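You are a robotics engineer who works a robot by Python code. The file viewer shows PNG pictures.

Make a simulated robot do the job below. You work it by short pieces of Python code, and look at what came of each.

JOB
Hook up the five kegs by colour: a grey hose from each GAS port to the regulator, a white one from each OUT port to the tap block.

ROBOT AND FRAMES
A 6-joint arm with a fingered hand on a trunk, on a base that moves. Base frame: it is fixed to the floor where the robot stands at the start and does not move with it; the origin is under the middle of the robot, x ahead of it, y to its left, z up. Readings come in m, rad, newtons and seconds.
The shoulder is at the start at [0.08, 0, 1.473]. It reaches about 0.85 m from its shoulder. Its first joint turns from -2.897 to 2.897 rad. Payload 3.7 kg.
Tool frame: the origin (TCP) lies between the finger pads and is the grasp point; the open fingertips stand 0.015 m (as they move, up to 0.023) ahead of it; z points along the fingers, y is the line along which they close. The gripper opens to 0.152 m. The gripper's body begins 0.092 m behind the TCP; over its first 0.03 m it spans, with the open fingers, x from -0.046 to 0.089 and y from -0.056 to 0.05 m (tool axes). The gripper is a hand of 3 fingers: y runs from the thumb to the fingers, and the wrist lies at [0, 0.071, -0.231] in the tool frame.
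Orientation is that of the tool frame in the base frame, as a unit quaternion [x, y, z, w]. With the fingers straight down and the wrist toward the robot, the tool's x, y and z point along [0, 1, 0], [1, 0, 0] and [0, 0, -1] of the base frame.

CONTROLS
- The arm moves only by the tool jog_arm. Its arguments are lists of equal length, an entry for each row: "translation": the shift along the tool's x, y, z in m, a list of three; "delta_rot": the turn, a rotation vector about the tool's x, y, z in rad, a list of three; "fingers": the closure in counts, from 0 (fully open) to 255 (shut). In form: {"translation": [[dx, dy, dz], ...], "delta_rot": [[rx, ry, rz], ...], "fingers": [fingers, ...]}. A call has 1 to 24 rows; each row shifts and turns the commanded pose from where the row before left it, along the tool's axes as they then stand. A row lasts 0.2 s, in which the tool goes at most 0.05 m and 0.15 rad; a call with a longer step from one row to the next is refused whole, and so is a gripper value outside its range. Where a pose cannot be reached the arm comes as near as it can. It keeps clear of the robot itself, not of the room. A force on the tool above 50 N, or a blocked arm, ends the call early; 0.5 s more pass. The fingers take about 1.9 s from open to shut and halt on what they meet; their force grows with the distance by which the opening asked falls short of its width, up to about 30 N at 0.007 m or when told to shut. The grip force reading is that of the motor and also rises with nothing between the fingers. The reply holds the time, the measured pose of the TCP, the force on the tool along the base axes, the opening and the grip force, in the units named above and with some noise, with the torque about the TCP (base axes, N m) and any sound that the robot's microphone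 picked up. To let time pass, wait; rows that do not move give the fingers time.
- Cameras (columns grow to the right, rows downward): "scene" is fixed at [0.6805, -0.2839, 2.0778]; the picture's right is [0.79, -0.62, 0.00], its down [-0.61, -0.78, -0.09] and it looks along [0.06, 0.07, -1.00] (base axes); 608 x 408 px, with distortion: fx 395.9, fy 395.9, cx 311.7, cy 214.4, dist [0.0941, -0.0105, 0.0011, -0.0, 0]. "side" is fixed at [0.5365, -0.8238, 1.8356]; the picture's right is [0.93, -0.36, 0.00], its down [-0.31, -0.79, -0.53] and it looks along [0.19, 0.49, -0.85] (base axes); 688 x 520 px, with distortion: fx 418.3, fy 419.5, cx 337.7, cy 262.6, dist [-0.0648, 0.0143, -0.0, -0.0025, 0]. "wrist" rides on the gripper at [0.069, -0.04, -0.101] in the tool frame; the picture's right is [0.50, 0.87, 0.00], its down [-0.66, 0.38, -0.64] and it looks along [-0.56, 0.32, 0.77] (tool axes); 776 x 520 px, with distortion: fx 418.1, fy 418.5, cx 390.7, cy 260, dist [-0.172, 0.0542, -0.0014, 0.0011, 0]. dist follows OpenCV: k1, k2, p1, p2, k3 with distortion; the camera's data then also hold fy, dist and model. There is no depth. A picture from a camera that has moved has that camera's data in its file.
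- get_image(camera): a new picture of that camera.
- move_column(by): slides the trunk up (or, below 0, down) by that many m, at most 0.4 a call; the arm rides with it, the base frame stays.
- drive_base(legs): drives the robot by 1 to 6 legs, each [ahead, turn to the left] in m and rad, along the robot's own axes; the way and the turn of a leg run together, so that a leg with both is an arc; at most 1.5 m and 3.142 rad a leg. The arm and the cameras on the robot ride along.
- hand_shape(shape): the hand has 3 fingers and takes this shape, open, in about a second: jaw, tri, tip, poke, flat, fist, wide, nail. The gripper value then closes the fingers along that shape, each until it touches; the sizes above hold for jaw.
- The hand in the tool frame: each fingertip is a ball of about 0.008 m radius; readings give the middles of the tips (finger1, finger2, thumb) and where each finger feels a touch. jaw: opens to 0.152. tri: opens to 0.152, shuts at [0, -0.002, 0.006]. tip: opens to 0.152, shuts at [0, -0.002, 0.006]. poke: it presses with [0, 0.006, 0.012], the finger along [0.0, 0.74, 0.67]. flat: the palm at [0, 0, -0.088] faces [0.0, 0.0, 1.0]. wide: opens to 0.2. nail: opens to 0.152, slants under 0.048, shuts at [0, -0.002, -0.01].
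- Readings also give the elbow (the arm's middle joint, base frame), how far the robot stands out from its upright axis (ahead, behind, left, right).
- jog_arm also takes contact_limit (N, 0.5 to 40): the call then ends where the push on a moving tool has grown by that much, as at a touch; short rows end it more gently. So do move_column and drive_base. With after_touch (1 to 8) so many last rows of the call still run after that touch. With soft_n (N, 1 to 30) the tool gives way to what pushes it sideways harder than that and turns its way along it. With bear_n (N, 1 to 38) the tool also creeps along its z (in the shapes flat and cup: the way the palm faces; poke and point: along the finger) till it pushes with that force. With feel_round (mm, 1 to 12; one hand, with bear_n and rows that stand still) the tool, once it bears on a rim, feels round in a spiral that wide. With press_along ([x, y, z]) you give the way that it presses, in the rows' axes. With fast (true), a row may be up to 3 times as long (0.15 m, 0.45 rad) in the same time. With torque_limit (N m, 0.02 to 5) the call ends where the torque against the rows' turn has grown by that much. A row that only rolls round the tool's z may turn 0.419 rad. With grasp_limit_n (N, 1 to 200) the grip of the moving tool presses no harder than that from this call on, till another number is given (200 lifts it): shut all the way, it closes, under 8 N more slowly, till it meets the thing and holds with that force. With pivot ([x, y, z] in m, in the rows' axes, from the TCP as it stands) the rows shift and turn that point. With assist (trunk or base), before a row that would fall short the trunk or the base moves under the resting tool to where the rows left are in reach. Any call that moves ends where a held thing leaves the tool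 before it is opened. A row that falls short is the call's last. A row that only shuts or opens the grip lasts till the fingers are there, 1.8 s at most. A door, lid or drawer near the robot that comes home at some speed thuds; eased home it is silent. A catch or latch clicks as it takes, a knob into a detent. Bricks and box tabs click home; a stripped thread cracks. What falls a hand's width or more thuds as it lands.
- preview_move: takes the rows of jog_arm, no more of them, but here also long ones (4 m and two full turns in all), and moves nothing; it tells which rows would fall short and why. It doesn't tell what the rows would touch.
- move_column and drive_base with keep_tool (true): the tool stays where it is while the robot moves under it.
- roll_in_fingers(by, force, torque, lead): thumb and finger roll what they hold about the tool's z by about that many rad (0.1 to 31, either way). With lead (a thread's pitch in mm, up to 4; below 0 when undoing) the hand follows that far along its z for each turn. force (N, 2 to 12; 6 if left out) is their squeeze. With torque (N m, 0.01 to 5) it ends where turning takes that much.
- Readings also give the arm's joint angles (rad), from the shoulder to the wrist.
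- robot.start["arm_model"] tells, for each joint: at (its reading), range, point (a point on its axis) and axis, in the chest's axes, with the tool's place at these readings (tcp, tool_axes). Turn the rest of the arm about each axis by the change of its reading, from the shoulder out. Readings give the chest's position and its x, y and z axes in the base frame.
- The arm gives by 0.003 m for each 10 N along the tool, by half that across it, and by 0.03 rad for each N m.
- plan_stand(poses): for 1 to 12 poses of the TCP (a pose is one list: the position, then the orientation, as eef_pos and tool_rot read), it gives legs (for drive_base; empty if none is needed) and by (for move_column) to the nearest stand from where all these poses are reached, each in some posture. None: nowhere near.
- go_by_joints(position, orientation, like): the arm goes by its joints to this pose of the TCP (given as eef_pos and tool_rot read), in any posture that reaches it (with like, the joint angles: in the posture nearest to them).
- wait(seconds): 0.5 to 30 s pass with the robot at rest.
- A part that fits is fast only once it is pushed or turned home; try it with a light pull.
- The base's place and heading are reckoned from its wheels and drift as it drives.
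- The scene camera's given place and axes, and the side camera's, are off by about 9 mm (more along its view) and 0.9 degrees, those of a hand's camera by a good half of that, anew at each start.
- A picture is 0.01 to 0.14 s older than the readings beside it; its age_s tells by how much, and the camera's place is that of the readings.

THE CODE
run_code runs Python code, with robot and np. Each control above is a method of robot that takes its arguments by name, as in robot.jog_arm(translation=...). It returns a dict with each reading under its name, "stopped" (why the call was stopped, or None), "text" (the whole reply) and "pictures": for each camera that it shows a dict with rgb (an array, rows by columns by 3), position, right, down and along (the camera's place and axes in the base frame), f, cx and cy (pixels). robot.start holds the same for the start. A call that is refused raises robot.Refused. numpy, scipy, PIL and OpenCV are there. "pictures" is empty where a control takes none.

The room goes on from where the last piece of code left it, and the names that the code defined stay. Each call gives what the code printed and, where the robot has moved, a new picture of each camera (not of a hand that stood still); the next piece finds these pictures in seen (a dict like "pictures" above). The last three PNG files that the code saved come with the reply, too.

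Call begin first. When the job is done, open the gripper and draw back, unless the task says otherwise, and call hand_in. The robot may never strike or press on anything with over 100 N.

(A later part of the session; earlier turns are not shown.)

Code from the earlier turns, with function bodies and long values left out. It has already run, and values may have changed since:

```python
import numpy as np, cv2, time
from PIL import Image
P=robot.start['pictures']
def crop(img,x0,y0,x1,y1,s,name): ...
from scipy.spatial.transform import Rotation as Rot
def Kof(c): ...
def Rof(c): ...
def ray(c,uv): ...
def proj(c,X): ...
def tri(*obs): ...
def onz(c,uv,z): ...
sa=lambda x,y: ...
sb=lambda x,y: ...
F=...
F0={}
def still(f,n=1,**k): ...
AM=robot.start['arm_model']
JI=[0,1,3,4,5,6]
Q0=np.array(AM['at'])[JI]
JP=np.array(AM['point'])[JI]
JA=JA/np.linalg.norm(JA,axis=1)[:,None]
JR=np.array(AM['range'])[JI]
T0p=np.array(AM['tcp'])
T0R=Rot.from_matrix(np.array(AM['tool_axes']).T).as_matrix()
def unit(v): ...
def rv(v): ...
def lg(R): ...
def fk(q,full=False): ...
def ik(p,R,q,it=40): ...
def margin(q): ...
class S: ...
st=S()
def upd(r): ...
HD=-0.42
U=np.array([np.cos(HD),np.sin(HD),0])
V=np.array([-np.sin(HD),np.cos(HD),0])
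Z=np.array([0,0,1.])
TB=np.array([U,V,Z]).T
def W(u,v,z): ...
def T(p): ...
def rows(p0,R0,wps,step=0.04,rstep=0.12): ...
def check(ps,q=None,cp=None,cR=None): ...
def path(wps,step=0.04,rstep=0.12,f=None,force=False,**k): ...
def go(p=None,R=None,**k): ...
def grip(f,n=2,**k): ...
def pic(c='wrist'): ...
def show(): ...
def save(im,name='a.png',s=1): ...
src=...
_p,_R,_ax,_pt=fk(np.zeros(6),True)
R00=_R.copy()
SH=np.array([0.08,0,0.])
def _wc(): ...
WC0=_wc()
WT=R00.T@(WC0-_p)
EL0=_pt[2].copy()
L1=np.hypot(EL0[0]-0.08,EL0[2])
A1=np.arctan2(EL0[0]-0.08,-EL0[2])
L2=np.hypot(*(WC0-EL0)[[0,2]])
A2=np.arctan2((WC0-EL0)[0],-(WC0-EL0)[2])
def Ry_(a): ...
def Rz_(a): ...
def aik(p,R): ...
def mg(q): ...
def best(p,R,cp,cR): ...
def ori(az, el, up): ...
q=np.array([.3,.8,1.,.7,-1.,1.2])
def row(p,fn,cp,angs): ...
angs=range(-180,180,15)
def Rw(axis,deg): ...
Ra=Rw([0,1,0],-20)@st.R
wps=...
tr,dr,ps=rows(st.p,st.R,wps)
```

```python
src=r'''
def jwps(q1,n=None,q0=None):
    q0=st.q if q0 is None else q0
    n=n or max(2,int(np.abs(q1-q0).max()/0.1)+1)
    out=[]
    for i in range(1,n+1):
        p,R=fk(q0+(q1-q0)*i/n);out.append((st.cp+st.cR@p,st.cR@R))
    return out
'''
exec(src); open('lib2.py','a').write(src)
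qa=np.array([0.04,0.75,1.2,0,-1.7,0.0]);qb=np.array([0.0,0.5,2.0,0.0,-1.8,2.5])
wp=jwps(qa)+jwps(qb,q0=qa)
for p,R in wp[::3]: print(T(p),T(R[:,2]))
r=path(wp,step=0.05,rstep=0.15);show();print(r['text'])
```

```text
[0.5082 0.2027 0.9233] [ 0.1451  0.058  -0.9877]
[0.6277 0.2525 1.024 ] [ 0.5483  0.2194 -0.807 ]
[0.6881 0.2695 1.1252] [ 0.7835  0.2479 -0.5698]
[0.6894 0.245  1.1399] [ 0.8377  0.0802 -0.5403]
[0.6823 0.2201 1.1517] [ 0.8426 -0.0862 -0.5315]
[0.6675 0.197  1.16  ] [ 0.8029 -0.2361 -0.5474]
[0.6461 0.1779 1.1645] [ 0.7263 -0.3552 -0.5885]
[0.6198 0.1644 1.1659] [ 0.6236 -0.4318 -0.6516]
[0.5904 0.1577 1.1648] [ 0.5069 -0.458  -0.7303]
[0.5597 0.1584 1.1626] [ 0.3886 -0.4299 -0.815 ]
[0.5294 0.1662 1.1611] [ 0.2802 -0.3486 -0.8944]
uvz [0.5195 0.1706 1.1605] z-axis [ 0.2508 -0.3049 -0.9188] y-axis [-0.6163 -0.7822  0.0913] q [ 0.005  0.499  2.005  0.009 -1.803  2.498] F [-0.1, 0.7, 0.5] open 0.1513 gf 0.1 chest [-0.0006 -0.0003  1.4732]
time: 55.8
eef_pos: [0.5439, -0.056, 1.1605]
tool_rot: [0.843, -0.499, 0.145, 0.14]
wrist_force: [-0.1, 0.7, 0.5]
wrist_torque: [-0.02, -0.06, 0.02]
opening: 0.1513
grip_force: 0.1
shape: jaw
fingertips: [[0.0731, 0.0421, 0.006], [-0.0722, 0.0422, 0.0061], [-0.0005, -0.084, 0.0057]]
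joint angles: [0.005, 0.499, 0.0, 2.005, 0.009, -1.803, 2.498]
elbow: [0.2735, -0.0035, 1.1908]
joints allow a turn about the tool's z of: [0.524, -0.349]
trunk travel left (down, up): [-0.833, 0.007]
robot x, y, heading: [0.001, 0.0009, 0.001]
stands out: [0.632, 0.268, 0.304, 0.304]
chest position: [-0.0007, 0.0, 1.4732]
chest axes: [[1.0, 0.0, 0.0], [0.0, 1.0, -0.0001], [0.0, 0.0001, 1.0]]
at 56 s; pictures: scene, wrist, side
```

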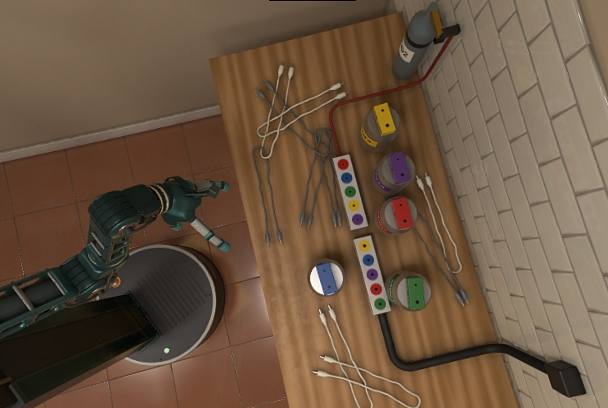

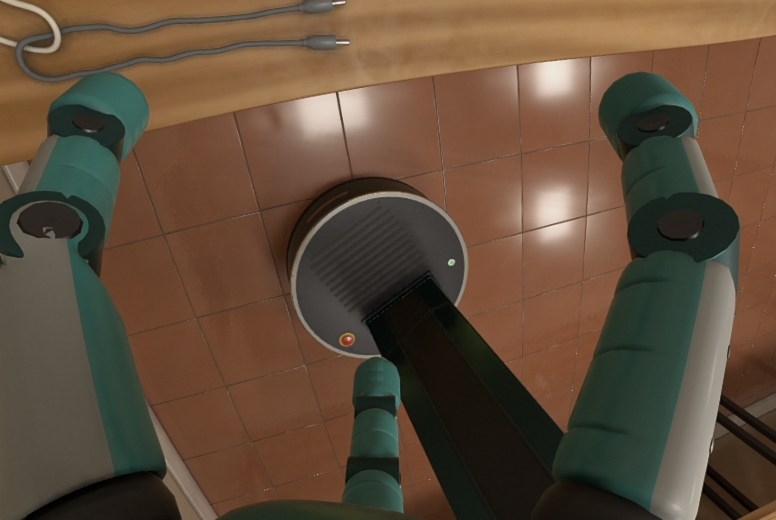

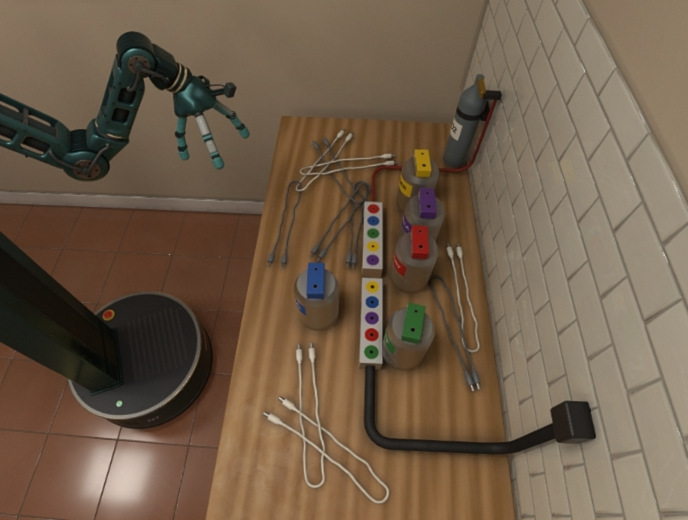

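```python
t=W(0.30,0.10,0);a=np.arctan2(t[1],t[0])
r=upd(robot.drive_base(legs=[[0,a],[float(np.hypot(t[0],t[1])),0],[0,HD-a]]));show();print(r['text'])
```

```text
uvz [0.8422 0.042  1.1621] z-axis [ 0.0975 -0.3854 -0.9176] y-axis [-0.8875 -0.4509  0.0951] q [ 0.002  0.503  2.002  0.    -1.801  2.503] F [0.0, 0.0, -0.6] open 0.1513 gf 0.1 chest [0.2967 0.1015 1.4729]
time: 59.9
eef_pos: [0.7861, -0.3051, 1.1621]
tool_rot: [0.716, -0.668, 0.111, 0.17]
wrist_force: [0.0, 0.0, -0.6]
wrist_torque: [0.03, -0.02, -0.03]
opening: 0.1513
grip_force: 0.1
shape: jaw
fingertips: [[0.0731, 0.0421, 0.006], [-0.0722, 0.0422, 0.0061], [-0.0005, -0.084, 0.0057]]
joint angles: [0.002, 0.503, 0.0, 2.002, 0.0, -1.801, 2.503]
elbow: [0.5635, -0.1403, 1.1903]
trunk travel left (down, up): [-0.833, 0.007]
robot x, y, heading: [0.3175, -0.0296, -0.425]
stands out: [0.632, 0.268, 0.304, 0.304]
chest position: [0.3123, -0.0283, 1.4729]
chest axes: [[0.9118, -0.4107, 0.0004], [0.4107, 0.9118, 0.0004], [-0.0005, -0.0002, 1.0]]
at 60 s; pictures: scene, wrist, side
```

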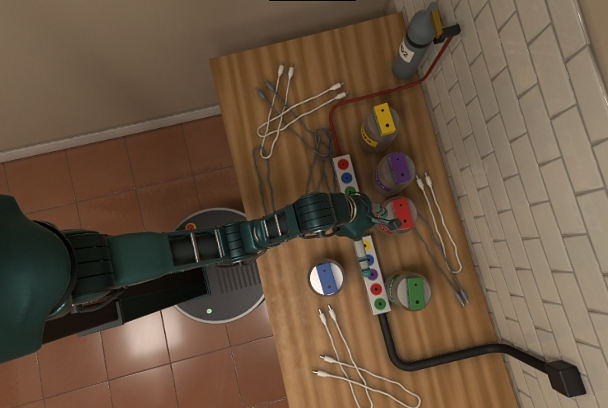

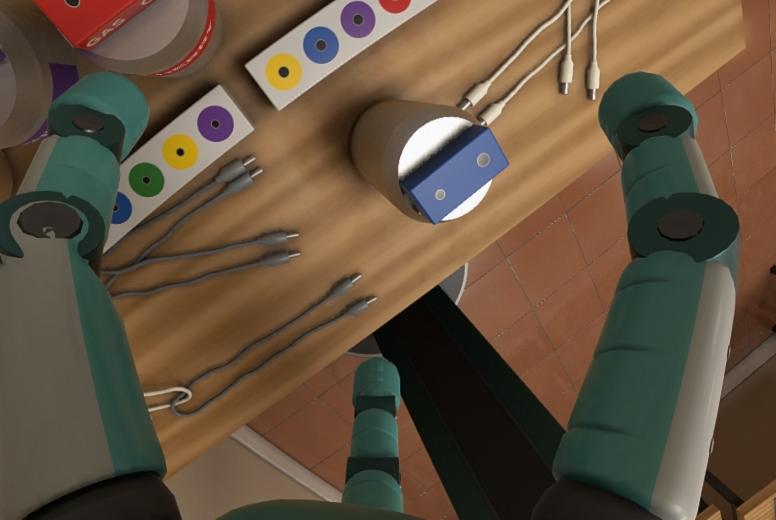

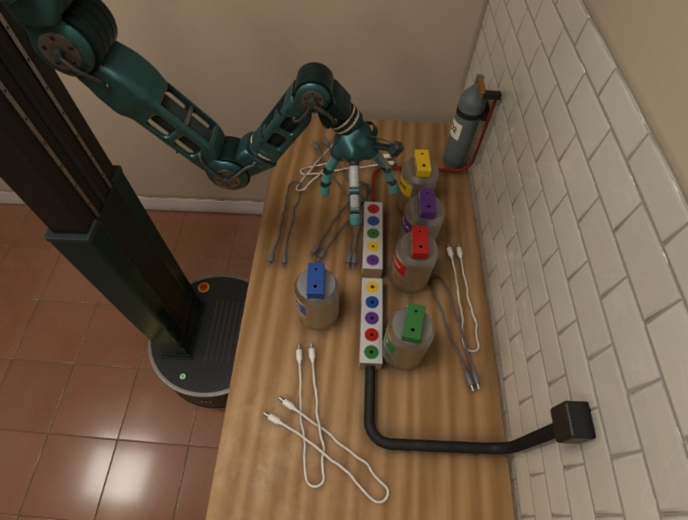

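```python
src=r'''
CAMP=np.array([0.069,-0.04,-0.101]);CAMR=Rot.from_matrix(np.array([[0.5,0.866,0],[-0.6619,0.3818,-0.6451],[-0.5588,0.3222,0.7641]]).T).as_matrix()
def camtool(cpos,tgt,roll):
    a=unit(np.array(tgt)-cpos); r0=unit(np.cross(a,U+0.01*V) if abs(a@U)<0.9 else np.cross(a,Z)); r=rv(a*np.radians(roll))@r0
    Rc=np.array([r,np.cross(a,r),a]).T; R=Rc@CAMR.T
    return cpos-R@CAMP,R
def snap():
    r=upd(robot.wait(seconds=0.5)); c=dict(pic('wrist')); c['p']=st.p.copy();c['R']=st.R.copy();c['q']=st.q.copy();c['tips']=np.array(r['fingertips']);c['cp']=st.cp.copy();c['cR']=st.cR.copy(); return c
def sols(p,R): return [q for q in aik(st.cR.T@(p-st.cp),st.cR.T@R) if mg(q)>0.03]
def hand_pts(p,R,f=None):
    f=st.f if f is None else f
    r=0.008+0.076*(1-f/255);pts=[]
    for a in (30,150,270):
        d=np.array([np.cos(np.radians(a)),np.sin(np.radians(a)),0])
        pts+= [d*r+[0,0,0.006],d*(0.05+0.3*r*0.6)+[0,0,-0.04],d*0.04+[0,0,-0.09]]
    pts+=[CAMP,WT]
    return p+np.array(pts)@R.T
def jmove(p,R,zmin=None,**k):
    s=[q for q in sols(p,R) if q[4]*st.q[4]>0]
    if not s: raise Exception('no solution')
    wp=jwps(s[0]);wp[-1]=(p,R)
    if zmin is not None:
        m=min(hand_pts(a,b)[:,2].min() for a,b in wp)
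        if m<zmin: raise Exception('too low %.3f'%m)
    return path(wp,step=0.05,rstep=0.15,**k)
'''
exec(src); open('lib2.py','a').write(src)
views=[((0.88,0.12,1.22),(0.92,0.12,0.88)),((0.80,0.15,1.22),(0.93,0.15,0.92)),((0.80,0.28,1.20),(0.95,0.2,0.92)),((0.88,-0.08,1.24),(0.90,-0.08,0.88)),((0.80,-0.12,1.24),(0.92,-0.08,0.92)),((0.72,0.1,1.24),(0.92,0.03,0.9))]
for cpos,tg in views:
    o=''
    for roll in range(-180,180,15):
        p,R=camtool(W(*cpos),W(*tg),roll);s=[q for q in sols(p,R) if q[4]<0]
        o+=' %d:%.1f'%(roll,s[0][5]) if s else ''
    print(o)
```

```text
-45:1.0 -30:1.2 -15:1.4 0:1.6 15:2.0 30:2.5 60:-2.9 75:-2.7 90:-2.5 105:-2.2
 -60:0.7 -45:0.9 -30:0.9 -15:1.0 0:1.2 15:1.7 45:-2.7 60:-2.5 75:-2.4 90:-2.2 105:-2.1 120:-2.0
 -60:0.8 -45:0.9 -30:1.0 -15:1.2 0:1.5 15:2.7 30:-2.7 45:-2.4 60:-2.2 75:-2.1 90:-1.8
 -30:1.0 -15:1.2 0:1.4 15:1.6 30:1.9 45:2.3 60:2.7 90:-2.9 105:-2.6 120:-2.4
 -30:0.8 -15:1.0 0:1.1 15:1.3 30:1.6 45:2.0 60:2.8 90:-2.8 105:-2.6 120:-2.4 135:-2.3 150:-2.1 165:-1.9
 -30:0.8 -15:0.9 0:0.9 15:1.0 30:1.8 45:-2.6 60:-2.4 75:-2.4 90:-2.3 105:-2.2 120:-2.2 135:-2.1
at 60 s; pictures: none, as the robot has not moved
```

```python
CAL=[]
for (cpos,tg),roll in zip(views+[views[3],views[1]],[15,0,-15,15,0,-15,-30,-55]):
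    p,R=camtool(W(*cpos),W(*tg),roll)
    try:
        jmove(p,R,zmin=1.06);CAL.append(snap());c=CAL[-1]
        print(c['R'].T@(c['position']-c['p']),lg((c['R']@CAMR).T@Rof(c)),T(st.p-p))
    except Exception as e: print(e)
save(np.vstack([np.hstack([c['rgb'] for c in CAL[i:i+2]]) for i in (0,2)]),'a.png')
save(np.vstack([np.hstack([c['rgb'] for c in CAL[i:i+2]]) for i in range(4,len(CAL)-1,2)]),'b.png')
```

```text
too low 1.028
too low 1.026
too low 1.020
too low 1.050
too low 1.033
too low 1.031
too low 1.046
too low 1.027
Traceback (most recent call last):
  File "code10", line 9, in <module>
    save(np.vstack([np.hstack([c['rgb'] for c in CAL[i:i+2]]) for i in (0,2)]),'a.png')
                    ~~~~~~~~~^^^^^^^^^^^^^^^^^^^^^^^^^^^^^^^^
ValueError: need at least one array to concatenate
at 60 s; pictures: none, as the robot has not moved
```

```python
CAL=[]
for (cpos,tg),roll in zip(views+[views[3],views[1]],[15,0,-15,15,0,-15,-30,-45]):
    p,R=camtool(W(*cpos)+0.05*Z,W(*tg),roll)
    try:
        jmove(p,R,zmin=1.06);CAL.append(snap());c=CAL[-1]
        print(c['R'].T@(c['position']-c['p']),lg((c['R']@CAMR).T@Rof(c)),T(st.p-p))
    except Exception as e: print(e)
def grid(ims,n=2):
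    ims=list(ims)
    while len(ims)%n: ims.append(ims[0]*0)
    return np.vstack([np.hstack(ims[i:i+n]) for i in range(0,len(ims),n)])
save(grid([c['rgb'] for c in CAL[:4]]),'a.png')
save(grid([c['rgb'] for c in CAL[4:]]),'b.png')
```

```text
[ 0.0697 -0.0401 -0.0993] [-0.0012 -0.0005 -0.003 ] [-0.0011 -0.     -0.0002]
[ 0.069 -0.04  -0.1  ] [0.0011 0.0017 0.0024] [0.0008 0.0008 0.0002]
[ 0.0698 -0.04   -0.1008] [0.002  0.0003 0.0007] [ 0.0011  0.0005 -0.0001]
[ 0.072  -0.041  -0.1014] [ 0.0001  0.0006 -0.0017] [ 0.001  -0.     -0.0007]
[ 0.0702 -0.0385 -0.0996] [ 0.0013 -0.0024 -0.002 ] [-0.0015  0.0002  0.0011]
[ 0.0711 -0.0399 -0.1005] [ 0.0007  0.0029 -0.0001] [-0.0007 -0.0009 -0.0008]
[ 0.0697 -0.0402 -0.1028] [ 0.0038 -0.0002  0.0001] [ 0.0001 -0.0013 -0.0012]
[ 0.0693 -0.0397 -0.1019] [ 0.0045 -0.0003 -0.0024] [0.0015 0.0004 0.002 ]
at 79 s; pictures: scene, wrist, side, a.png, b.png
```

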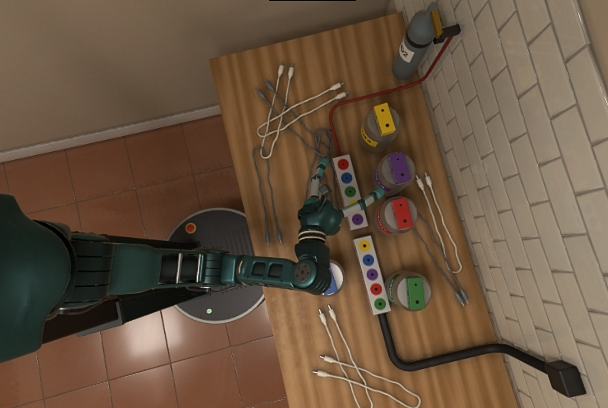

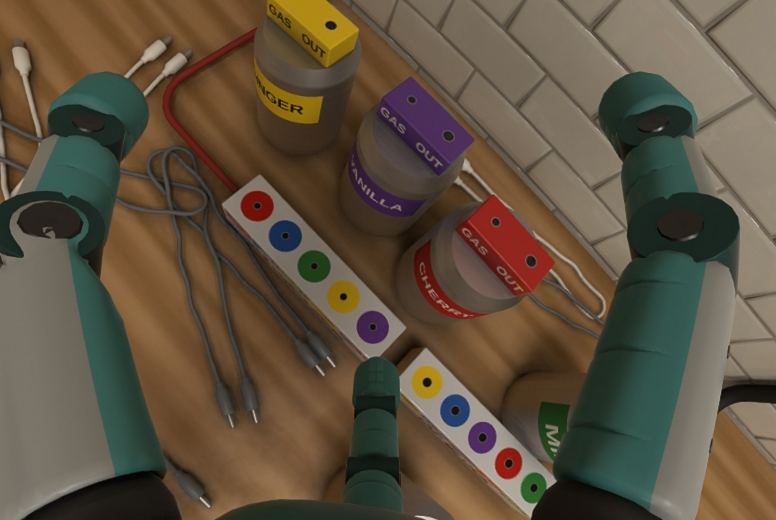

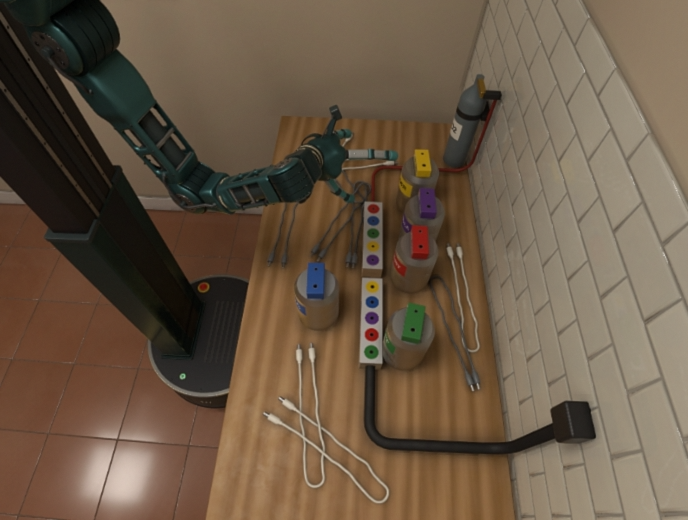

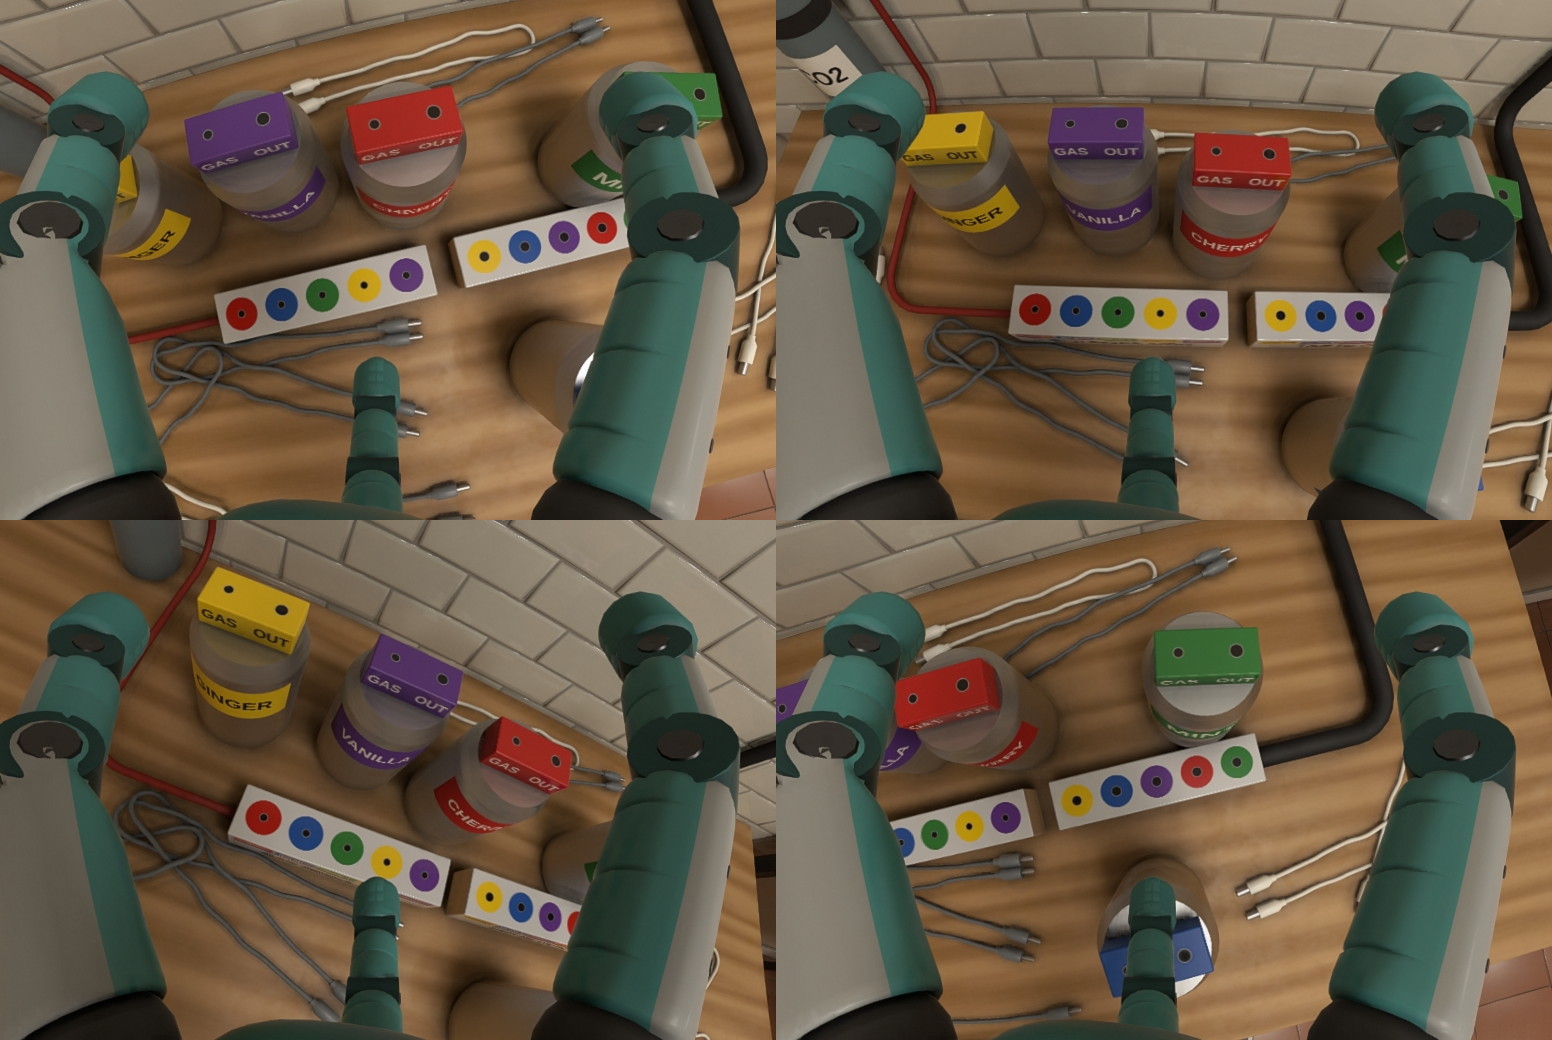

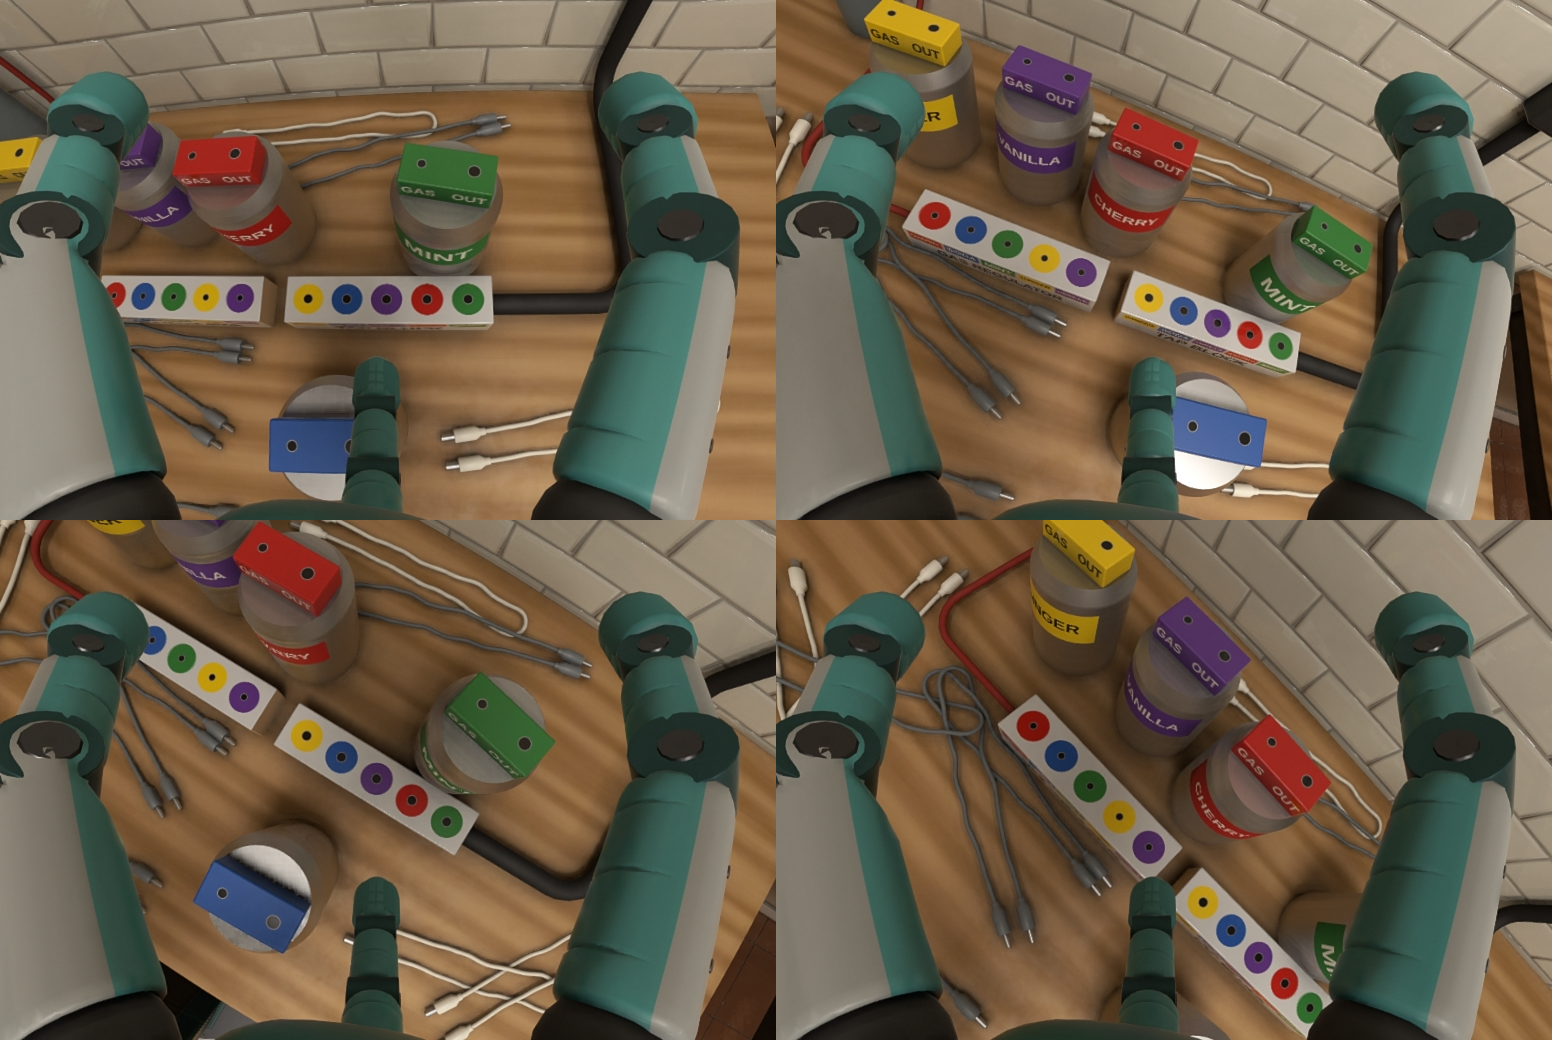

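```python
src=r'''
def patch(c,X,half=0.02,res=0.00025,a=None,b=None):
    a=-V if a is None else a; b=-U if b is None else b
    g=np.arange(-half,half+res/2,res);A,B=np.meshgrid(g,g)
    pts=X+A[...,None]*a+B[...,None]*b
    uv=fproj(c,pts.reshape(-1,3)).reshape(len(g),len(g),2).astype(np.float32)
    return cv2.remap(c['rgb'],uv[...,0],uv[...,1],cv2.INTER_CUBIC),g
def cproj(Y,c):
    x=Y[...,0]/Y[...,2];y=Y[...,1]/Y[...,2];k1,k2,p1,p2,k3=c['dist'];r2=x*x+y*y;s=1+k1*r2+k2*r2*r2
    return np.stack([c['f']*(x*s+2*p1*x*y+p2*(r2+2*x*x))+c['cx'],c['fy']*(y*s+p1*(r2+2*y*y)+2*p2*x*y)+c['cy']],-1)
def fproj(c,X): return cproj((np.array(X)-c['position'])@Rof(c),c)
HUE={'red':0,'yellow':23,'green':60,'blue':108,'purple':135}
COL={'Y':'yellow','P':'purple','R':'red','G':'green','B':'blue'}
def sockinfo(k):
    if len(k)==2: return COL[k[0]],(0.0037 if k[1]=='1' else 0.0049)
    return k[1:],(0.0037 if k[0]=='R' else 0.0049)
def findhole(c,X,k,search=0.012):
    col,rh=sockinfo(k);res=0.00025
    im,g=patch(c,X,search+0.009,res)
    hsv=cv2.cvtColor(im,cv2.COLOR_RGB2HSV).astype(float)
    dh=np.abs((hsv[...,0]-HUE[col]+90)%180-90)
    ch=(im.max(2).astype(float)-im.min(2))*(dh<(7 if col=='yellow' else 14))
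    n=int((rh+0.0035)/res);yy,xx=np.mgrid[-n:n+1,-n:n+1];rr=np.hypot(xx,yy)*res
    inn=(rr<rh).astype(np.float32);out=((rr>rh+0.0003)&(rr<rh+0.003)).astype(np.float32)
    ch=ch.astype(np.float32)
    mo=cv2.filter2D(ch,-1,out/out.sum());mi=cv2.filter2D(ch,-1,inn/inn.sum());so=np.sqrt(np.maximum(cv2.filter2D(ch*ch,-1,out/out.sum())-mo*mo,0))
    sc=cv2.GaussianBlur(mo-mi-0.7*so,(0,0),1.0);A,B=np.meshgrid(g,g);sc[np.hypot(A,B)>search]=-99
    i,j=np.unravel_index(np.argmax(sc),sc.shape)
    q=sc[i,j]/max(mo[i,j],25)
    m=(np.hypot(A-g[j],B-g[i])<rh+0.0022);w=np.clip(0.8*mo[i,j]-ch,0,0.5*mo[i,j])*m
    if w.sum()<=0: return None,0,None
    a=(w*A).sum()/w.sum();b=(w*B).sum()/w.sum()
    Y=X-V*a-U*b
    return Y,q,fproj(c,Y)
'''
exec(src); open('lib3.py','w').write(src)
SK=[k for k in F0 if k[0] in 'RT' and len(k)>2]+[a+b for a in 'YPRGB' for b in '12']
OBS=[]
for i,c in enumerate(CAL):
    o=''
    for k in SK:
        uv=fproj(c,F0[k])
        if not(10<uv[0]<766 and 10<uv[1]<510): continue
        Y,q,uv=findhole(c,F0[k],k,0.018)
        if q>0.45: OBS.append((i,k,uv));o+=' %s%s%.2f'%(k,np.round(T(Y-F0[k])[:2]*1000).astype(int),q)
    print(o)
```

```text
P1[-4 13]0.84 P2[-4 18]0.85 R1[ -4 -13]0.70 G1[-11   9]0.63
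 Y2[-15  10]0.66 R1[-15  -7]0.69

 Rgreen[15  2]0.75 Ryellow[14  6]0.64 Rpurple[14  9]0.80 Tyellow[13 15]0.54 R1[2 3]0.68 R2[2 7]0.73
 Rblue[ 5 -3]0.66 Rgreen[4 0]0.72 Ryellow[4 3]0.57 Rpurple[3 6]0.73 Tyellow[ 2 12]0.68 Tblue[ 1 15]0.76 Tpurple[ 1 17]0.83 R1[-9 -1]0.60 R2[-9  3]0.69 B1[11 10]0.81
 B1[1 1]0.66
 Rgreen[6 5]0.74 Ryellow[6 8]0.62 Rpurple[ 5 11]0.76 Tyellow[ 4 17]0.68 R1[-6  3]0.67 R2[-6  8]0.73
at 79 s; pictures: none, as the robot has not moved
```

```python
M={'Rred':{0:(241,314),1:(259,310),2:(263,297),5:(158,215),7:(257,206)},
'Rpurple':{0:(406,275),1:(426,314),2:(424,355),3:(229,297),4:(240,298),5:(305,272),6:(244,177),7:(373,327)},
'Tyellow':{0:(484,257),1:(504,316),2:(490,377),3:(300,280),4:(308,299),5:(373,298),6:(306,216),7:(427,382)},
'Tgreen':{3:(460,242),4:(468,299),5:(505,346),6:(446,302)},
'Y1':{2:(228,69),5:(114,16)},'Y2':{1:(184,128),2:(281,90),5:(157,28),7:(330,25)},
'P1':{0:(207,135),1:(294,124),2:(395,137),7:(412,99)},'P2':{0:(263,119),1:(345,124),2:(442,159),7:(448,135)},
'R1':{0:(374,124),1:(439,151),2:(516,221),3:(136,179),6:(262,28)},'R2':{0:(433,112),1:(493,154),2:(555,241),3:(186,165),6:(307,53)},
'G1':{3:(402,132),4:(421,163),6:(482,184)},'G2':{3:(460,130),4:(474,171),6:(524,223)},
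'B1':{4:(291,446),5:(416,426),6:(222,373)},'B2':{3:(408,436),5:(468,438),6:(272,402)}}
S1={}
for k,d in M.items():
    X,e=tri(*[(CAL[i],uv) for i,uv in d.items()]);S1[k]=X;print(k,T(X),T(X-F0[k]),round(e,4))
for names in (['Rred','Rblue','Rgreen','Ryellow','Rpurple'],['Tyellow','Tblue','Tpurple','Tred','Tgreen']):
    for j in (1,2,3): S1[names[j]]=S1[names[0]]+(S1[names[4]]-S1[names[0]])*j/4
OBS=[]
for i,c in enumerate(CAL):
    o=''
    for k in SK:
        uv=fproj(c,S1[k])
        if not(10<uv[0]<766 and 10<uv[1]<510): continue
        Y,q,uv=findhole(c,S1[k],k,0.008)
        if q>0.45: OBS.append((i,k,uv));o+=' %s%s'%(k,np.round(T(Y-S1[k])[:2]*1000).astype(int))
    print(o)
```

```text
Rred [0.9062 0.2956 0.825 ] [ 0.0142  0.0421 -0.0599] 0.0056
Rpurple [0.9043 0.111  0.826 ] [ 0.0124  0.0318 -0.0544] 0.0058
Tyellow [0.9027 0.0249 0.8259] [ 0.0108  0.0275 -0.0526] 0.0055
Tgreen [ 0.9005 -0.1587  0.8287] [ 0.0083  0.021  -0.048 ] 0.0061
Y1 [1.0323 0.3853 0.9755] [ 0.0149  0.039  -0.0421] 0.0001
Y2 [1.0327 0.3386 0.9775] [ 0.0133  0.0362 -0.0395] 0.0034
P1 [1.0426 0.2383 0.9673] [ 0.0191  0.0326 -0.0463] 0.0034
P2 [1.0429 0.1917 0.9662] [ 0.0187  0.0296 -0.0457] 0.0035
R1 [1.012  0.1093 0.9717] [ 0.0142  0.0271 -0.0412] 0.0043
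R2 [1.011  0.0633 0.9706] [ 0.0135  0.0246 -0.0397] 0.0041
G1 [ 0.9846 -0.1126  0.9838] [ 0.0053  0.019  -0.025 ] 0.0047
G2 [ 0.9765 -0.1562  0.981 ] [ 0.0057  0.0188 -0.0274] 0.0048
B1 [ 0.7569 -0.0133  0.9746] [ 0.0033  0.0252 -0.0396] 0.0026
B2 [ 0.7587 -0.0587  0.9724] [ 0.0034  0.0236 -0.0401] 0.0038
 Rred[ 3 -2] Rblue[ 3 -3] Rgreen[ 3 -3] Ryellow[ 3 -3] Rpurple[ 2 -2] Tyellow[ 3 -2] Tblue[ 2 -2] Tpurple[ 2 -1] Tred[ 2 -1] P1[ 2 -1] P2[ 2 -1] R1[ 2 -2] R2[ 2 -2] G2[1 7]
 Rred[2 0] Rblue[2 0] Rgreen[2 0] Ryellow[1 0] Rpurple[1 0] Tyellow[2 0] Tblue[1 0] Tpurple[1 1] Y2[ 3 -1] P1[3 1] P2[3 1] R1[1 0] R2[1 0]
 Rred[ 0 -1] Rblue[0 0] Rgreen[0 0] Ryellow[0 0] Rpurple[-1  1] Tyellow[0 2] Tblue[0 3] Tpurple[0 5] Y1[0 0] Y2[-1  1] P1[-1 -1] P2[ 0 -1] R1[-2  2] R2[-2  2]
 Rgreen[5 0] Ryellow[4 0] Rpurple[4 0] Tyellow[ 5 -1] Tblue[ 4 -1] Tpurple[ 4 -2] Tred[ 4 -2] Tgreen[ 4 -2] P1[5 6] R1[5 0] R2[5 0] G1[4 0] G2[ 4 -1] B2[ 4 -2]
 Rblue[5 4] Rgreen[4 3] Ryellow[4 2] Rpurple[4 1] Tyellow[4 1] Tblue[3 0] Tpurple[3 0] Tred[ 3 -1] Tgreen[ 2 -1] Y2[8 1] R1[5 2] R2[5 1] G1[ 0 -1] G2[ 1 -1] B1[ 3 -2]
 Rred[2 2] Rblue[2 1] Rgreen[2 1] Ryellow[2 0] Rpurple[1 0] Tyellow[2 0] Tblue[1 0] Tpurple[1 1] Tred[1 1] Tgreen[0 2] Y1[5 2] Y2[3 0] P1[5 3] P2[5 2] R1[2 0] R2[2 0] G2[-4  8] B1[0 1] B2[0 0]
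 Rblue[-4  5] Rgreen[-4  3] Ryellow[-4  3] Rpurple[-5  2] Tyellow[-4  2] Tblue[-5  1] Tpurple[-5  1] Tred[-5  1] Tgreen[-5  2] R1[-4  1] R2[-4  1] G1[-4  2] G2[-5  2] B1[-3  0] B2[-4  0]
 Rred[-5  2] Rblue[-5  1] Rgreen[-6  1] Ryellow[-6  1] Rpurple[-6  1] Tyellow[-6  2] Tblue[-6  2] Tpurple[-6  3] Tred[-6  4] Tgreen[-6  6] Y2[-4  0] P1[-4  1] P2[-4  1] R1[-6  1] R2[-6  1]
at 79 s; pictures: none, as the robot has not moved
```

```python
from scipy.optimize import least_squares
def toolpose(c,mode):
    if mode=='cam':
        R=Rof(c)@CAMR.T; return np.array(c['position'])-R@CAMP,R
    if mode=='eef': return c['p'],c['R']
    if mode=='fk':
        p,R=fk(c['q']); return c['cp']+c['cR']@p,c['cR']@R
def ba(mode,CAL,OBS,S1):
    TP=[toolpose(c,mode) for c in CAL]
    def res(x):
        out=[];cp=CAMP+x[:3];cR=CAMR@rv(x[3:6])
        for i,k,uv in OBS:
            p,R=TP[i];j=SK.index(k);X=x[6+3*j:9+3*j]
            out.append(cproj((X-p-R@cp)@(R@cR),CAL[i])-uv)
        return np.r_[np.ravel(out),x[:3]/0.02]
    x0=np.r_[np.zeros(6),np.ravel([S1[k] for k in SK])]
    s=least_squares(res,x0,loss='soft_l1',f_scale=1.0,x_scale=0.01)
    e=s.fun[:-3].reshape(-1,2);print(mode,s.x[:6],'median',np.median(np.linalg.norm(e,axis=1)))
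    return s.x,e
for mode in ['eef','fk','cam']:
    x,e=ba(mode,CAL,OBS,S1)
    print([np.round(e[[o[0]==i for o in OBS]].mean(0),1).tolist() for i in range(8)])
    print(np.array([T(x[6+3*j:9+3*j]) for j in range(20)]).T)
```

```text
eef [ 0.0055  0.0022 -0.002  -0.0126  0.0103 -0.0046] median 0.5599228827852641
[[-0.8, 0.0], [0.4, -0.3], [-0.1, 0.2], [0.8, 0.0], [-0.4, 0.2], [0.5, 0.2], [-0.2, -0.7], [-0.1, 0.1]]
[[ 0.9016  0.9012  0.9006  0.8999  0.8993  0.8981  0.8975  0.8969  0.8962  0.8958  1.0325  1.0351  1.0366  1.037   1.0089  1.0072  0.9859  0.9759
   0.7536  0.7555]
 [ 0.2858  0.2399  0.1938  0.1476  0.1016  0.0155 -0.0304 -0.0763 -0.1222 -0.1681  0.3785  0.3334  0.23    0.184   0.1014  0.0554 -0.1199 -0.1646
  -0.0209 -0.0668]
 [ 0.8296  0.8284  0.8287  0.8291  0.8294  0.83    0.8303  0.8306  0.8312  0.8306  0.9737  0.9723  0.9732  0.973   0.9733  0.9737  0.9738  0.9757
   0.9735  0.9735]]
fk [ 0.0047  0.003  -0.0063 -0.0071  0.0055 -0.0089] median 0.5121494763808667
[[-0.4, 0.1], [0.4, -0.3], [-0.3, -0.3], [0.5, 0.7], [-0.1, -0.6], [-0.1, 0.3], [-0.1, -0.5], [0.1, 0.6]]
[[ 0.8977  0.8973  0.8973  0.897   0.8967  0.896   0.8957  0.8953  0.8952  0.8949  1.0271  1.0289  1.0324  1.0323  1.0054  1.0043  0.985   0.9748
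   0.751   0.7534]
 [ 0.2855  0.2398  0.1941  0.1482  0.1023  0.0165 -0.0295 -0.0754 -0.1214 -0.1673  0.3779  0.3326  0.2305  0.1846  0.1022  0.0563 -0.1198 -0.1646
  -0.0217 -0.0673]
 [ 0.8338  0.8334  0.8326  0.8326  0.8325  0.8324  0.8322  0.8322  0.8323  0.8319  0.9776  0.9773  0.9769  0.977   0.9761  0.9761  0.9728  0.9759
   0.9759  0.9759]]
cam [ 0.0069  0.0031 -0.0051 -0.0129  0.0067 -0.0069] median 0.6274738892616633
[[-0.3, -0.0], [-0.0, -0.8], [0.3, 0.2], [1.2, 0.6], [-0.7, -0.2], [-0.4, 0.3], [0.5, -0.5], [-0.2, 0.2]]
[[ 0.9002  0.8995  0.8991  0.8987  0.8983  0.8975  0.8972  0.8967  0.8964  0.8959  1.0325  1.0333  1.035   1.036   1.0079  1.0066  0.9881  0.977
   0.7528  0.7549]
 [ 0.2856  0.2394  0.1934  0.1473  0.1012  0.0151 -0.031  -0.077  -0.1231 -0.169   0.3793  0.333   0.2297  0.1837  0.1011  0.055  -0.1214 -0.1664
  -0.0229 -0.0683]
 [ 0.8316  0.8321  0.8323  0.8324  0.8323  0.8323  0.8322  0.8321  0.8328  0.8334  0.9754  0.9756  0.9771  0.9756  0.9763  0.9763  0.9713  0.9758
   0.9772  0.9781]]
at 79 s; pictures: none, as the robot has not moved
```

```python
for i in range(4):
    c=snap();print(c['p'],st.r['tool_rot'],c['q'],c['position'],c['along'],c['cp'])
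for i in range(3):
    still(0,1);c=snap();print(c['p'],st.r['tool_rot'],c['q'],c['position'],c['along'],c['cp'])
print(type(st.r['eef_pos']),repr(st.r['eef_pos'][0]),repr(st.r['tool_rot'][0]))
c=pic('wrist');print(c['position'],c['along'])
```

```text
[ 0.8379 -0.2066  1.1524] [0.883, -0.026, 0.46, -0.088] [ 0.321  0.267  1.89   1.332 -1.792  1.101] [ 0.7931 -0.1897  1.2727] [ 0.3181 -0.1436 -0.9372] [ 0.3133 -0.0286  1.4728]
[ 0.838  -0.2069  1.1523] [0.883, -0.026, 0.46, -0.088] [ 0.323  0.267  1.89   1.332 -1.792  1.101] [ 0.7931 -0.19    1.2726] [ 0.3181 -0.1435 -0.9372] [ 0.3134 -0.0288  1.4728]
[ 0.838  -0.207   1.1523] [0.883, -0.026, 0.46, -0.088] [ 0.323  0.267  1.89   1.332 -1.792  1.101] [ 0.7935 -0.1913  1.2712] [ 0.317  -0.144  -0.9375] [ 0.3134 -0.0288  1.4728]
[ 0.8379 -0.2069  1.1523] [0.883, -0.026, 0.46, -0.088] [ 0.323  0.267  1.89   1.332 -1.792  1.101] [ 0.7935 -0.1913  1.2712] [ 0.3169 -0.144  -0.9375] [ 0.3134 -0.0288  1.4728]
[ 0.8379 -0.2069  1.1523] [0.883, -0.026, 0.46, -0.088] [ 0.323  0.267  1.89   1.332 -1.792  1.101] [ 0.7935 -0.1912  1.2712] [ 0.3169 -0.144  -0.9375] [ 0.3134 -0.0288  1.4728]
[ 0.8379 -0.2069  1.1523] [0.883, -0.026, 0.46, -0.088] [ 0.323  0.267  1.89   1.332 -1.792  1.101] [ 0.7935 -0.1912  1.2712] [ 0.317  -0.144  -0.9375] [ 0.3134 -0.0288  1.4728]
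[ 0.838  -0.2069  1.1523] [0.883, -0.026, 0.46, -0.088] [ 0.323  0.267  1.89   1.332 -1.792  1.101] [ 0.7935 -0.1912  1.2712] [ 0.317  -0.144  -0.9375] [ 0.3134 -0.0288  1.4728]
<class 'list'> 0.838 0.883
[ 0.7935 -0.1912  1.2712] [ 0.317  -0.144  -0.9375]
at 83 s; pictures: scene, wrist, side
```

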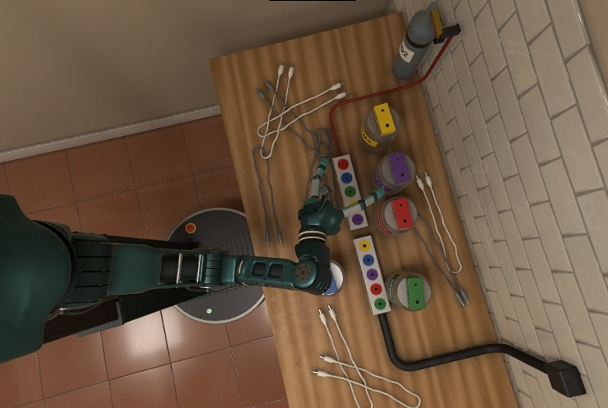

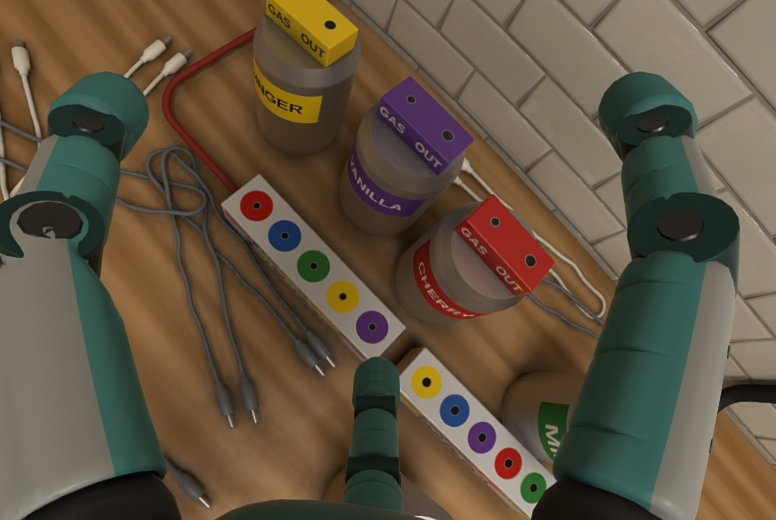

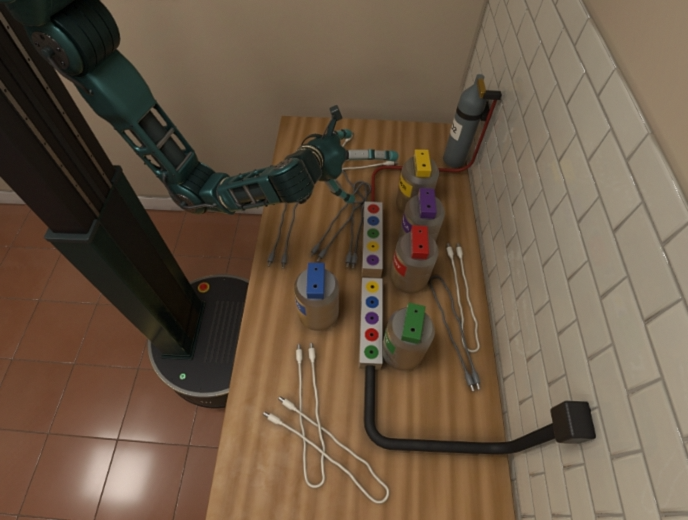

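```python
src=r'''
def avgpose(c):
    L=[toolpose(c,m) for m in ('cam','eef','fk')]
    return np.mean([l[0] for l in L],0),Rot.from_matrix([l[1] for l in L]).mean().as_matrix()
'''
exec(src)
_tp=toolpose
toolpose=lambda c,m: avgpose(c) if m=='avg' else _tp(c,m)
x,e=ba('avg',CAL,OBS,S1)
OBS=[o for o,ee in zip(OBS,e) if np.linalg.norm(ee)<2.5]
x,e=ba('avg',CAL,OBS,S1)
print([np.round(e[[o[0]==i for o in OBS]].mean(0),1).tolist() for i in range(8)])
SO={k:x[6+3*j:9+3*j].copy() for j,k in enumerate(SK)}
for k in SK: print(k,T(SO[k]))
MP=CAMP+x[:3];MR=CAMR@rv(x[3:6])
FIX={}
for name,idx,fn in (('scene',0,sa),('side',1,sb)):
    c=P[name];R0=Rof(c)
    def res(x):
        return np.r_[np.ravel([cproj((SO[k]-c['position']-x[:3])@(R0@rv(x[3:])),c)-fn(*F[k][idx]) for k in SK])/0.3,x[:3]/0.02,x[3:]/0.02]
    s=least_squares(res,np.zeros(6),x_scale=0.01);print(name,s.x,np.abs(s.fun[:-6]).mean()*0.3)
    R=R0@rv(s.x[3:]);FIX[name]=dict(position=c['position']+s.x[:3],right=R[:,0],down=R[:,1],along=R[:,2])
def fixed(name):
    c=dict(pic(name));c.update(FIX[name]);return c
c1=dict(P['scene']);c1.update(FIX['scene']);c2=dict(P['side']);c2.update(FIX['side'])
for k in ['corner','w1','w2','g1','g2','g3','w3','w4','w5']:
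    X,e=tri((c1,sa(*F[k][0])),(c2,sb(*F[k][1])));print(k,T(X),e)
```

```text
avg [ 0.0056  0.0028 -0.0044 -0.0108  0.0076 -0.0068] median 0.43855129318065983
avg [ 0.0056  0.0028 -0.0044 -0.0108  0.0076 -0.0068] median 0.43855129318065983
[[-0.5, 0.0], [0.3, -0.5], [-0.0, 0.0], [0.8, 0.4], [-0.4, -0.2], [-0.0, 0.3], [0.1, -0.6], [-0.1, 0.3]]
Rred [0.8999 0.2856 0.8317]
Rblue [0.8993 0.2397 0.8313]
Rgreen [0.899  0.1937 0.8311]
Ryellow [0.8986 0.1477 0.8313]
Rpurple [0.8981 0.1017 0.8314]
Tyellow [0.8972 0.0157 0.8315]
Tblue [ 0.8968 -0.0303  0.8315]
Tpurple [ 0.8963 -0.0762  0.8316]
Tred [ 0.896  -0.1222  0.8321]
Tgreen [ 0.8955 -0.1682  0.8319]
Y1 [1.0307 0.3786 0.9755]
Y2 [1.0324 0.333  0.975 ]
P1 [1.0346 0.2301 0.9758]
P2 [1.0351 0.1841 0.9752]
R1 [1.0074 0.1015 0.9752]
R2 [1.006  0.0556 0.9753]
G1 [ 0.9864 -0.1204  0.9726]
G2 [ 0.9759 -0.1652  0.9758]
B1 [ 0.7525 -0.0218  0.9755]
B2 [ 0.7546 -0.0675  0.9758]
scene [ 0.0032  0.004   0.0089  0.0111 -0.0069  0.0115] 0.08135068374150123
side [ 0.0014  0.0062 -0.0062 -0.0076  0.0059 -0.    ] 0.11873262486599713
corner [0.5564 0.7637 0.7752] 0.0011923340636761867
w1 [ 0.711  -0.144   0.7916] 0.0005648887689436105
w2 [ 0.7423 -0.139   0.7912] 0.0002743626808219876
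g1 [0.5983 0.0947 0.785 ] 0.00022153635711179184
g2 [0.6408 0.0913 0.7853] 0.0002392648379709319
g3 [ 1.1528 -0.2421  0.7905] 0.0003702771542001497
w3 [ 0.6415 -0.3203  0.7899] 0.0007122963623070574
w4 [0.9776 0.5635 0.7879] 0.0003231719400801089
w5 [1.1283 0.193  0.7929] 0.0004855839312635092
at 83 s; pictures: none, as the robot has not moved
```

```python
src2=r'''
def snap(w=0.5):
    r=upd(robot.wait(seconds=w)); c=dict(pic('wrist')); c['p']=st.p.copy();c['R']=st.R.copy();c['q']=st.q.copy();c['tips']=np.array(r['fingertips']);c['cp']=st.cp.copy();c['cR']=st.cR.copy()
    p,R=avgpose(c);c['raw']={k:c[k] for k in ('position','right','down','along')};c['p']=p;c['R']=R;st.p=p.copy();st.R=R.copy()
    setcam(c);st.c=c;return c
def setcam(c):
    Rc=c['R']@MR;c['position']=c['p']+c['R']@MP;c['right'],c['down'],c['along']=Rc.T
'''
exec(src2); open('lib3.py','a').write(src+src2)
for c in CAL:
    c['p'],c['R']=avgpose(c);setcam(c)
for el in (45,60,75):
    print(el,[np.round(q,2) for q in sols(W(0.64,0.12,0.80),ori(-90,el,30))],[np.round(q,2) for q in sols(W(0.64,0.16,0.87),ori(-90,el,30))])
print(st.q)
```

```text
45 [array([-0.67, -0.01,  1.14, -0.78, -0.99, -2.84])] []
60 [array([-0.48, -0.14,  1.4 ,  2.65,  0.83,  0.05])] []
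75 [array([-0.22, -0.22,  1.53, -0.02, -0.71,  2.76])] []
[ 0.323  0.267  1.89   1.332 -1.792  1.101]
at 83 s; pictures: none, as the robot has not moved
```

```python
for bu in (0.1,0.2,0.3):
  for bz in (1.47,1.35):
    cp=W(bu,0.10,bz)
    for up in (30,-90):
        o=[]
        for p,el in ((W(0.64,0.12,0.79),45),(W(0.64,0.17,0.85),45),(W(0.64,0.12,0.9),70)):
            q,m=best(p,ori(-90,el,up),cp,TB);o.append(None if q is None else (np.round(q,1).tolist(),round(float(m),2)))
        print(bu,bz,up,o)
```

```text
0.1 1.47 30 [None, None, ([-0.2, 0.3, 1.3, -0.1, -1.0, 2.7], 0.31)]
0.1 1.47 -90 [None, None, None]
0.1 1.35 30 [([-0.4, 0.4, 1.0, -0.6, -1.0, 3.0], 0.02), ([-0.5, 0.5, 1.1, -0.6, -1.2, 2.9], 0.06), ([-0.2, 0.4, 1.7, -0.1, -1.4, 2.7], 0.34)]
0.1 1.35 -90 [None, None, ([-0.3, 0.6, 1.1, -1.1, -1.9, -1.5], 0.07)]
0.2 1.47 30 [([-0.5, 0.3, 0.6, 2.2, 0.8, 0.3], 0.21), ([-0.6, 0.3, 1.0, -0.7, -1.1, -3.0], 0.01), ([-0.2, 0.0, 1.7, -0.1, -1.1, 2.7], 0.26)]
0.2 1.47 -90 [None, None, ([-0.4, 0.3, 1.1, -1.0, -1.9, -1.2], 0.13)]
0.2 1.35 30 [([-0.5, 0.1, 1.4, -0.6, -1.2, 3.0], 0.02), ([-0.6, 0.2, 1.6, -0.6, -1.4, 3.0], 0.04), ([-0.2, 0.1, 2.1, -0.1, -1.6, 2.7], 0.3)]
0.2 1.35 -90 [None, ([-0.7, 0.6, 0.6, -1.2, -2.1, -1.0], -0.13), ([-0.4, 0.3, 1.6, -1.2, -2.1, -1.7], -0.1)]
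0.3 1.47 30 [([-0.7, 0.0, 1.1, -0.8, -1.0, -2.8], 0.2), ([-0.8, 0.0, 1.3, -0.7, -1.2, -2.9], 0.1), ([-0.3, -0.3, 2.0, -0.2, -1.1, 2.9], 0.15)]
0.3 1.47 -90 [None, None, ([-0.6, 0.0, 1.5, -1.0, -2.0, -1.3], -0.04)]
0.3 1.35 30 [([-0.7, -0.1, 1.7, -0.7, -1.3, 3.1], -0.11), ([-0.8, -0.0, 1.8, -0.7, -1.6, 3.1], -0.08), ([-0.3, -0.2, 2.4, -0.1, -1.6, 2.8], 0.21)]
0.3 1.35 -90 [([-0.7, 0.2, 1.0, -1.2, -2.2, -1.0], -0.2), ([-0.8, 0.3, 1.2, -1.3, -2.4, -1.3], -0.36), ([-0.6, 0.1, 2.0, -1.2, -2.3, -1.7], -0.25)]
at 83 s; pictures: none, as the robot has not moved
```

```python
jmove(W(0.72,0.16,1.10),ori(-60,70,30),zmin=1.05)
PV=[]
for p,R in [(W(0.62,0.15,0.90),ori(-75,75,30)),(W(0.62,0.13,0.84),ori(-70,75,30)),(W(0.62,0.15,0.85),ori(-20,70,30))]:
    print(sols(p,R))
    try:
        go(p,R);PV.append(snap());show()
    except Exception as e: print(e)
save(grid([c['rgb'] for c in PV]))
```

```text
[array([-0.3171, -0.3324,  2.0096,  0.0946, -1.0803,  2.5702])]
uvz [0.6202 0.1488 0.9023] z-axis [ 0.0668 -0.2484 -0.9663] y-axis [-0.706  -0.6962  0.1301] q [-0.311 -0.332  2.021  0.105 -1.096  2.557] F [-0.1, -0.3, 0.5] open 0.1513 gf 0.0 chest [0.2977 0.1015 1.4728]
[array([-0.1818, -0.3276,  1.7763,  0.2661, -0.8947,  2.2585])]
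uvz [0.62   0.1287 0.8403] z-axis [ 0.0838 -0.2448 -0.966 ] y-axis [-0.6535 -0.7453  0.1322] q [-0.183 -0.325  1.777  0.258 -0.899  2.272] F [-0.1, -1.0, -0.4] open 0.1513 gf 0.1 chest [0.2979 0.1015 1.4728]
[array([-0.0414, -0.3335,  1.8075,  0.5805, -1.3155,  1.222 ])]
uvz [0.6208 0.1518 0.8484] z-axis [ 0.3262 -0.1132 -0.9385] y-axis [ 0.1428 -0.9755  0.1673] q [-0.047 -0.333  1.801  0.586 -1.3    1.222] F [0.9, 1.2, -0.3] open 0.1513 gf 0.1 chest [0.2979 0.1016 1.4728]
at 92 s; pictures: scene, wrist, side, a.png
```

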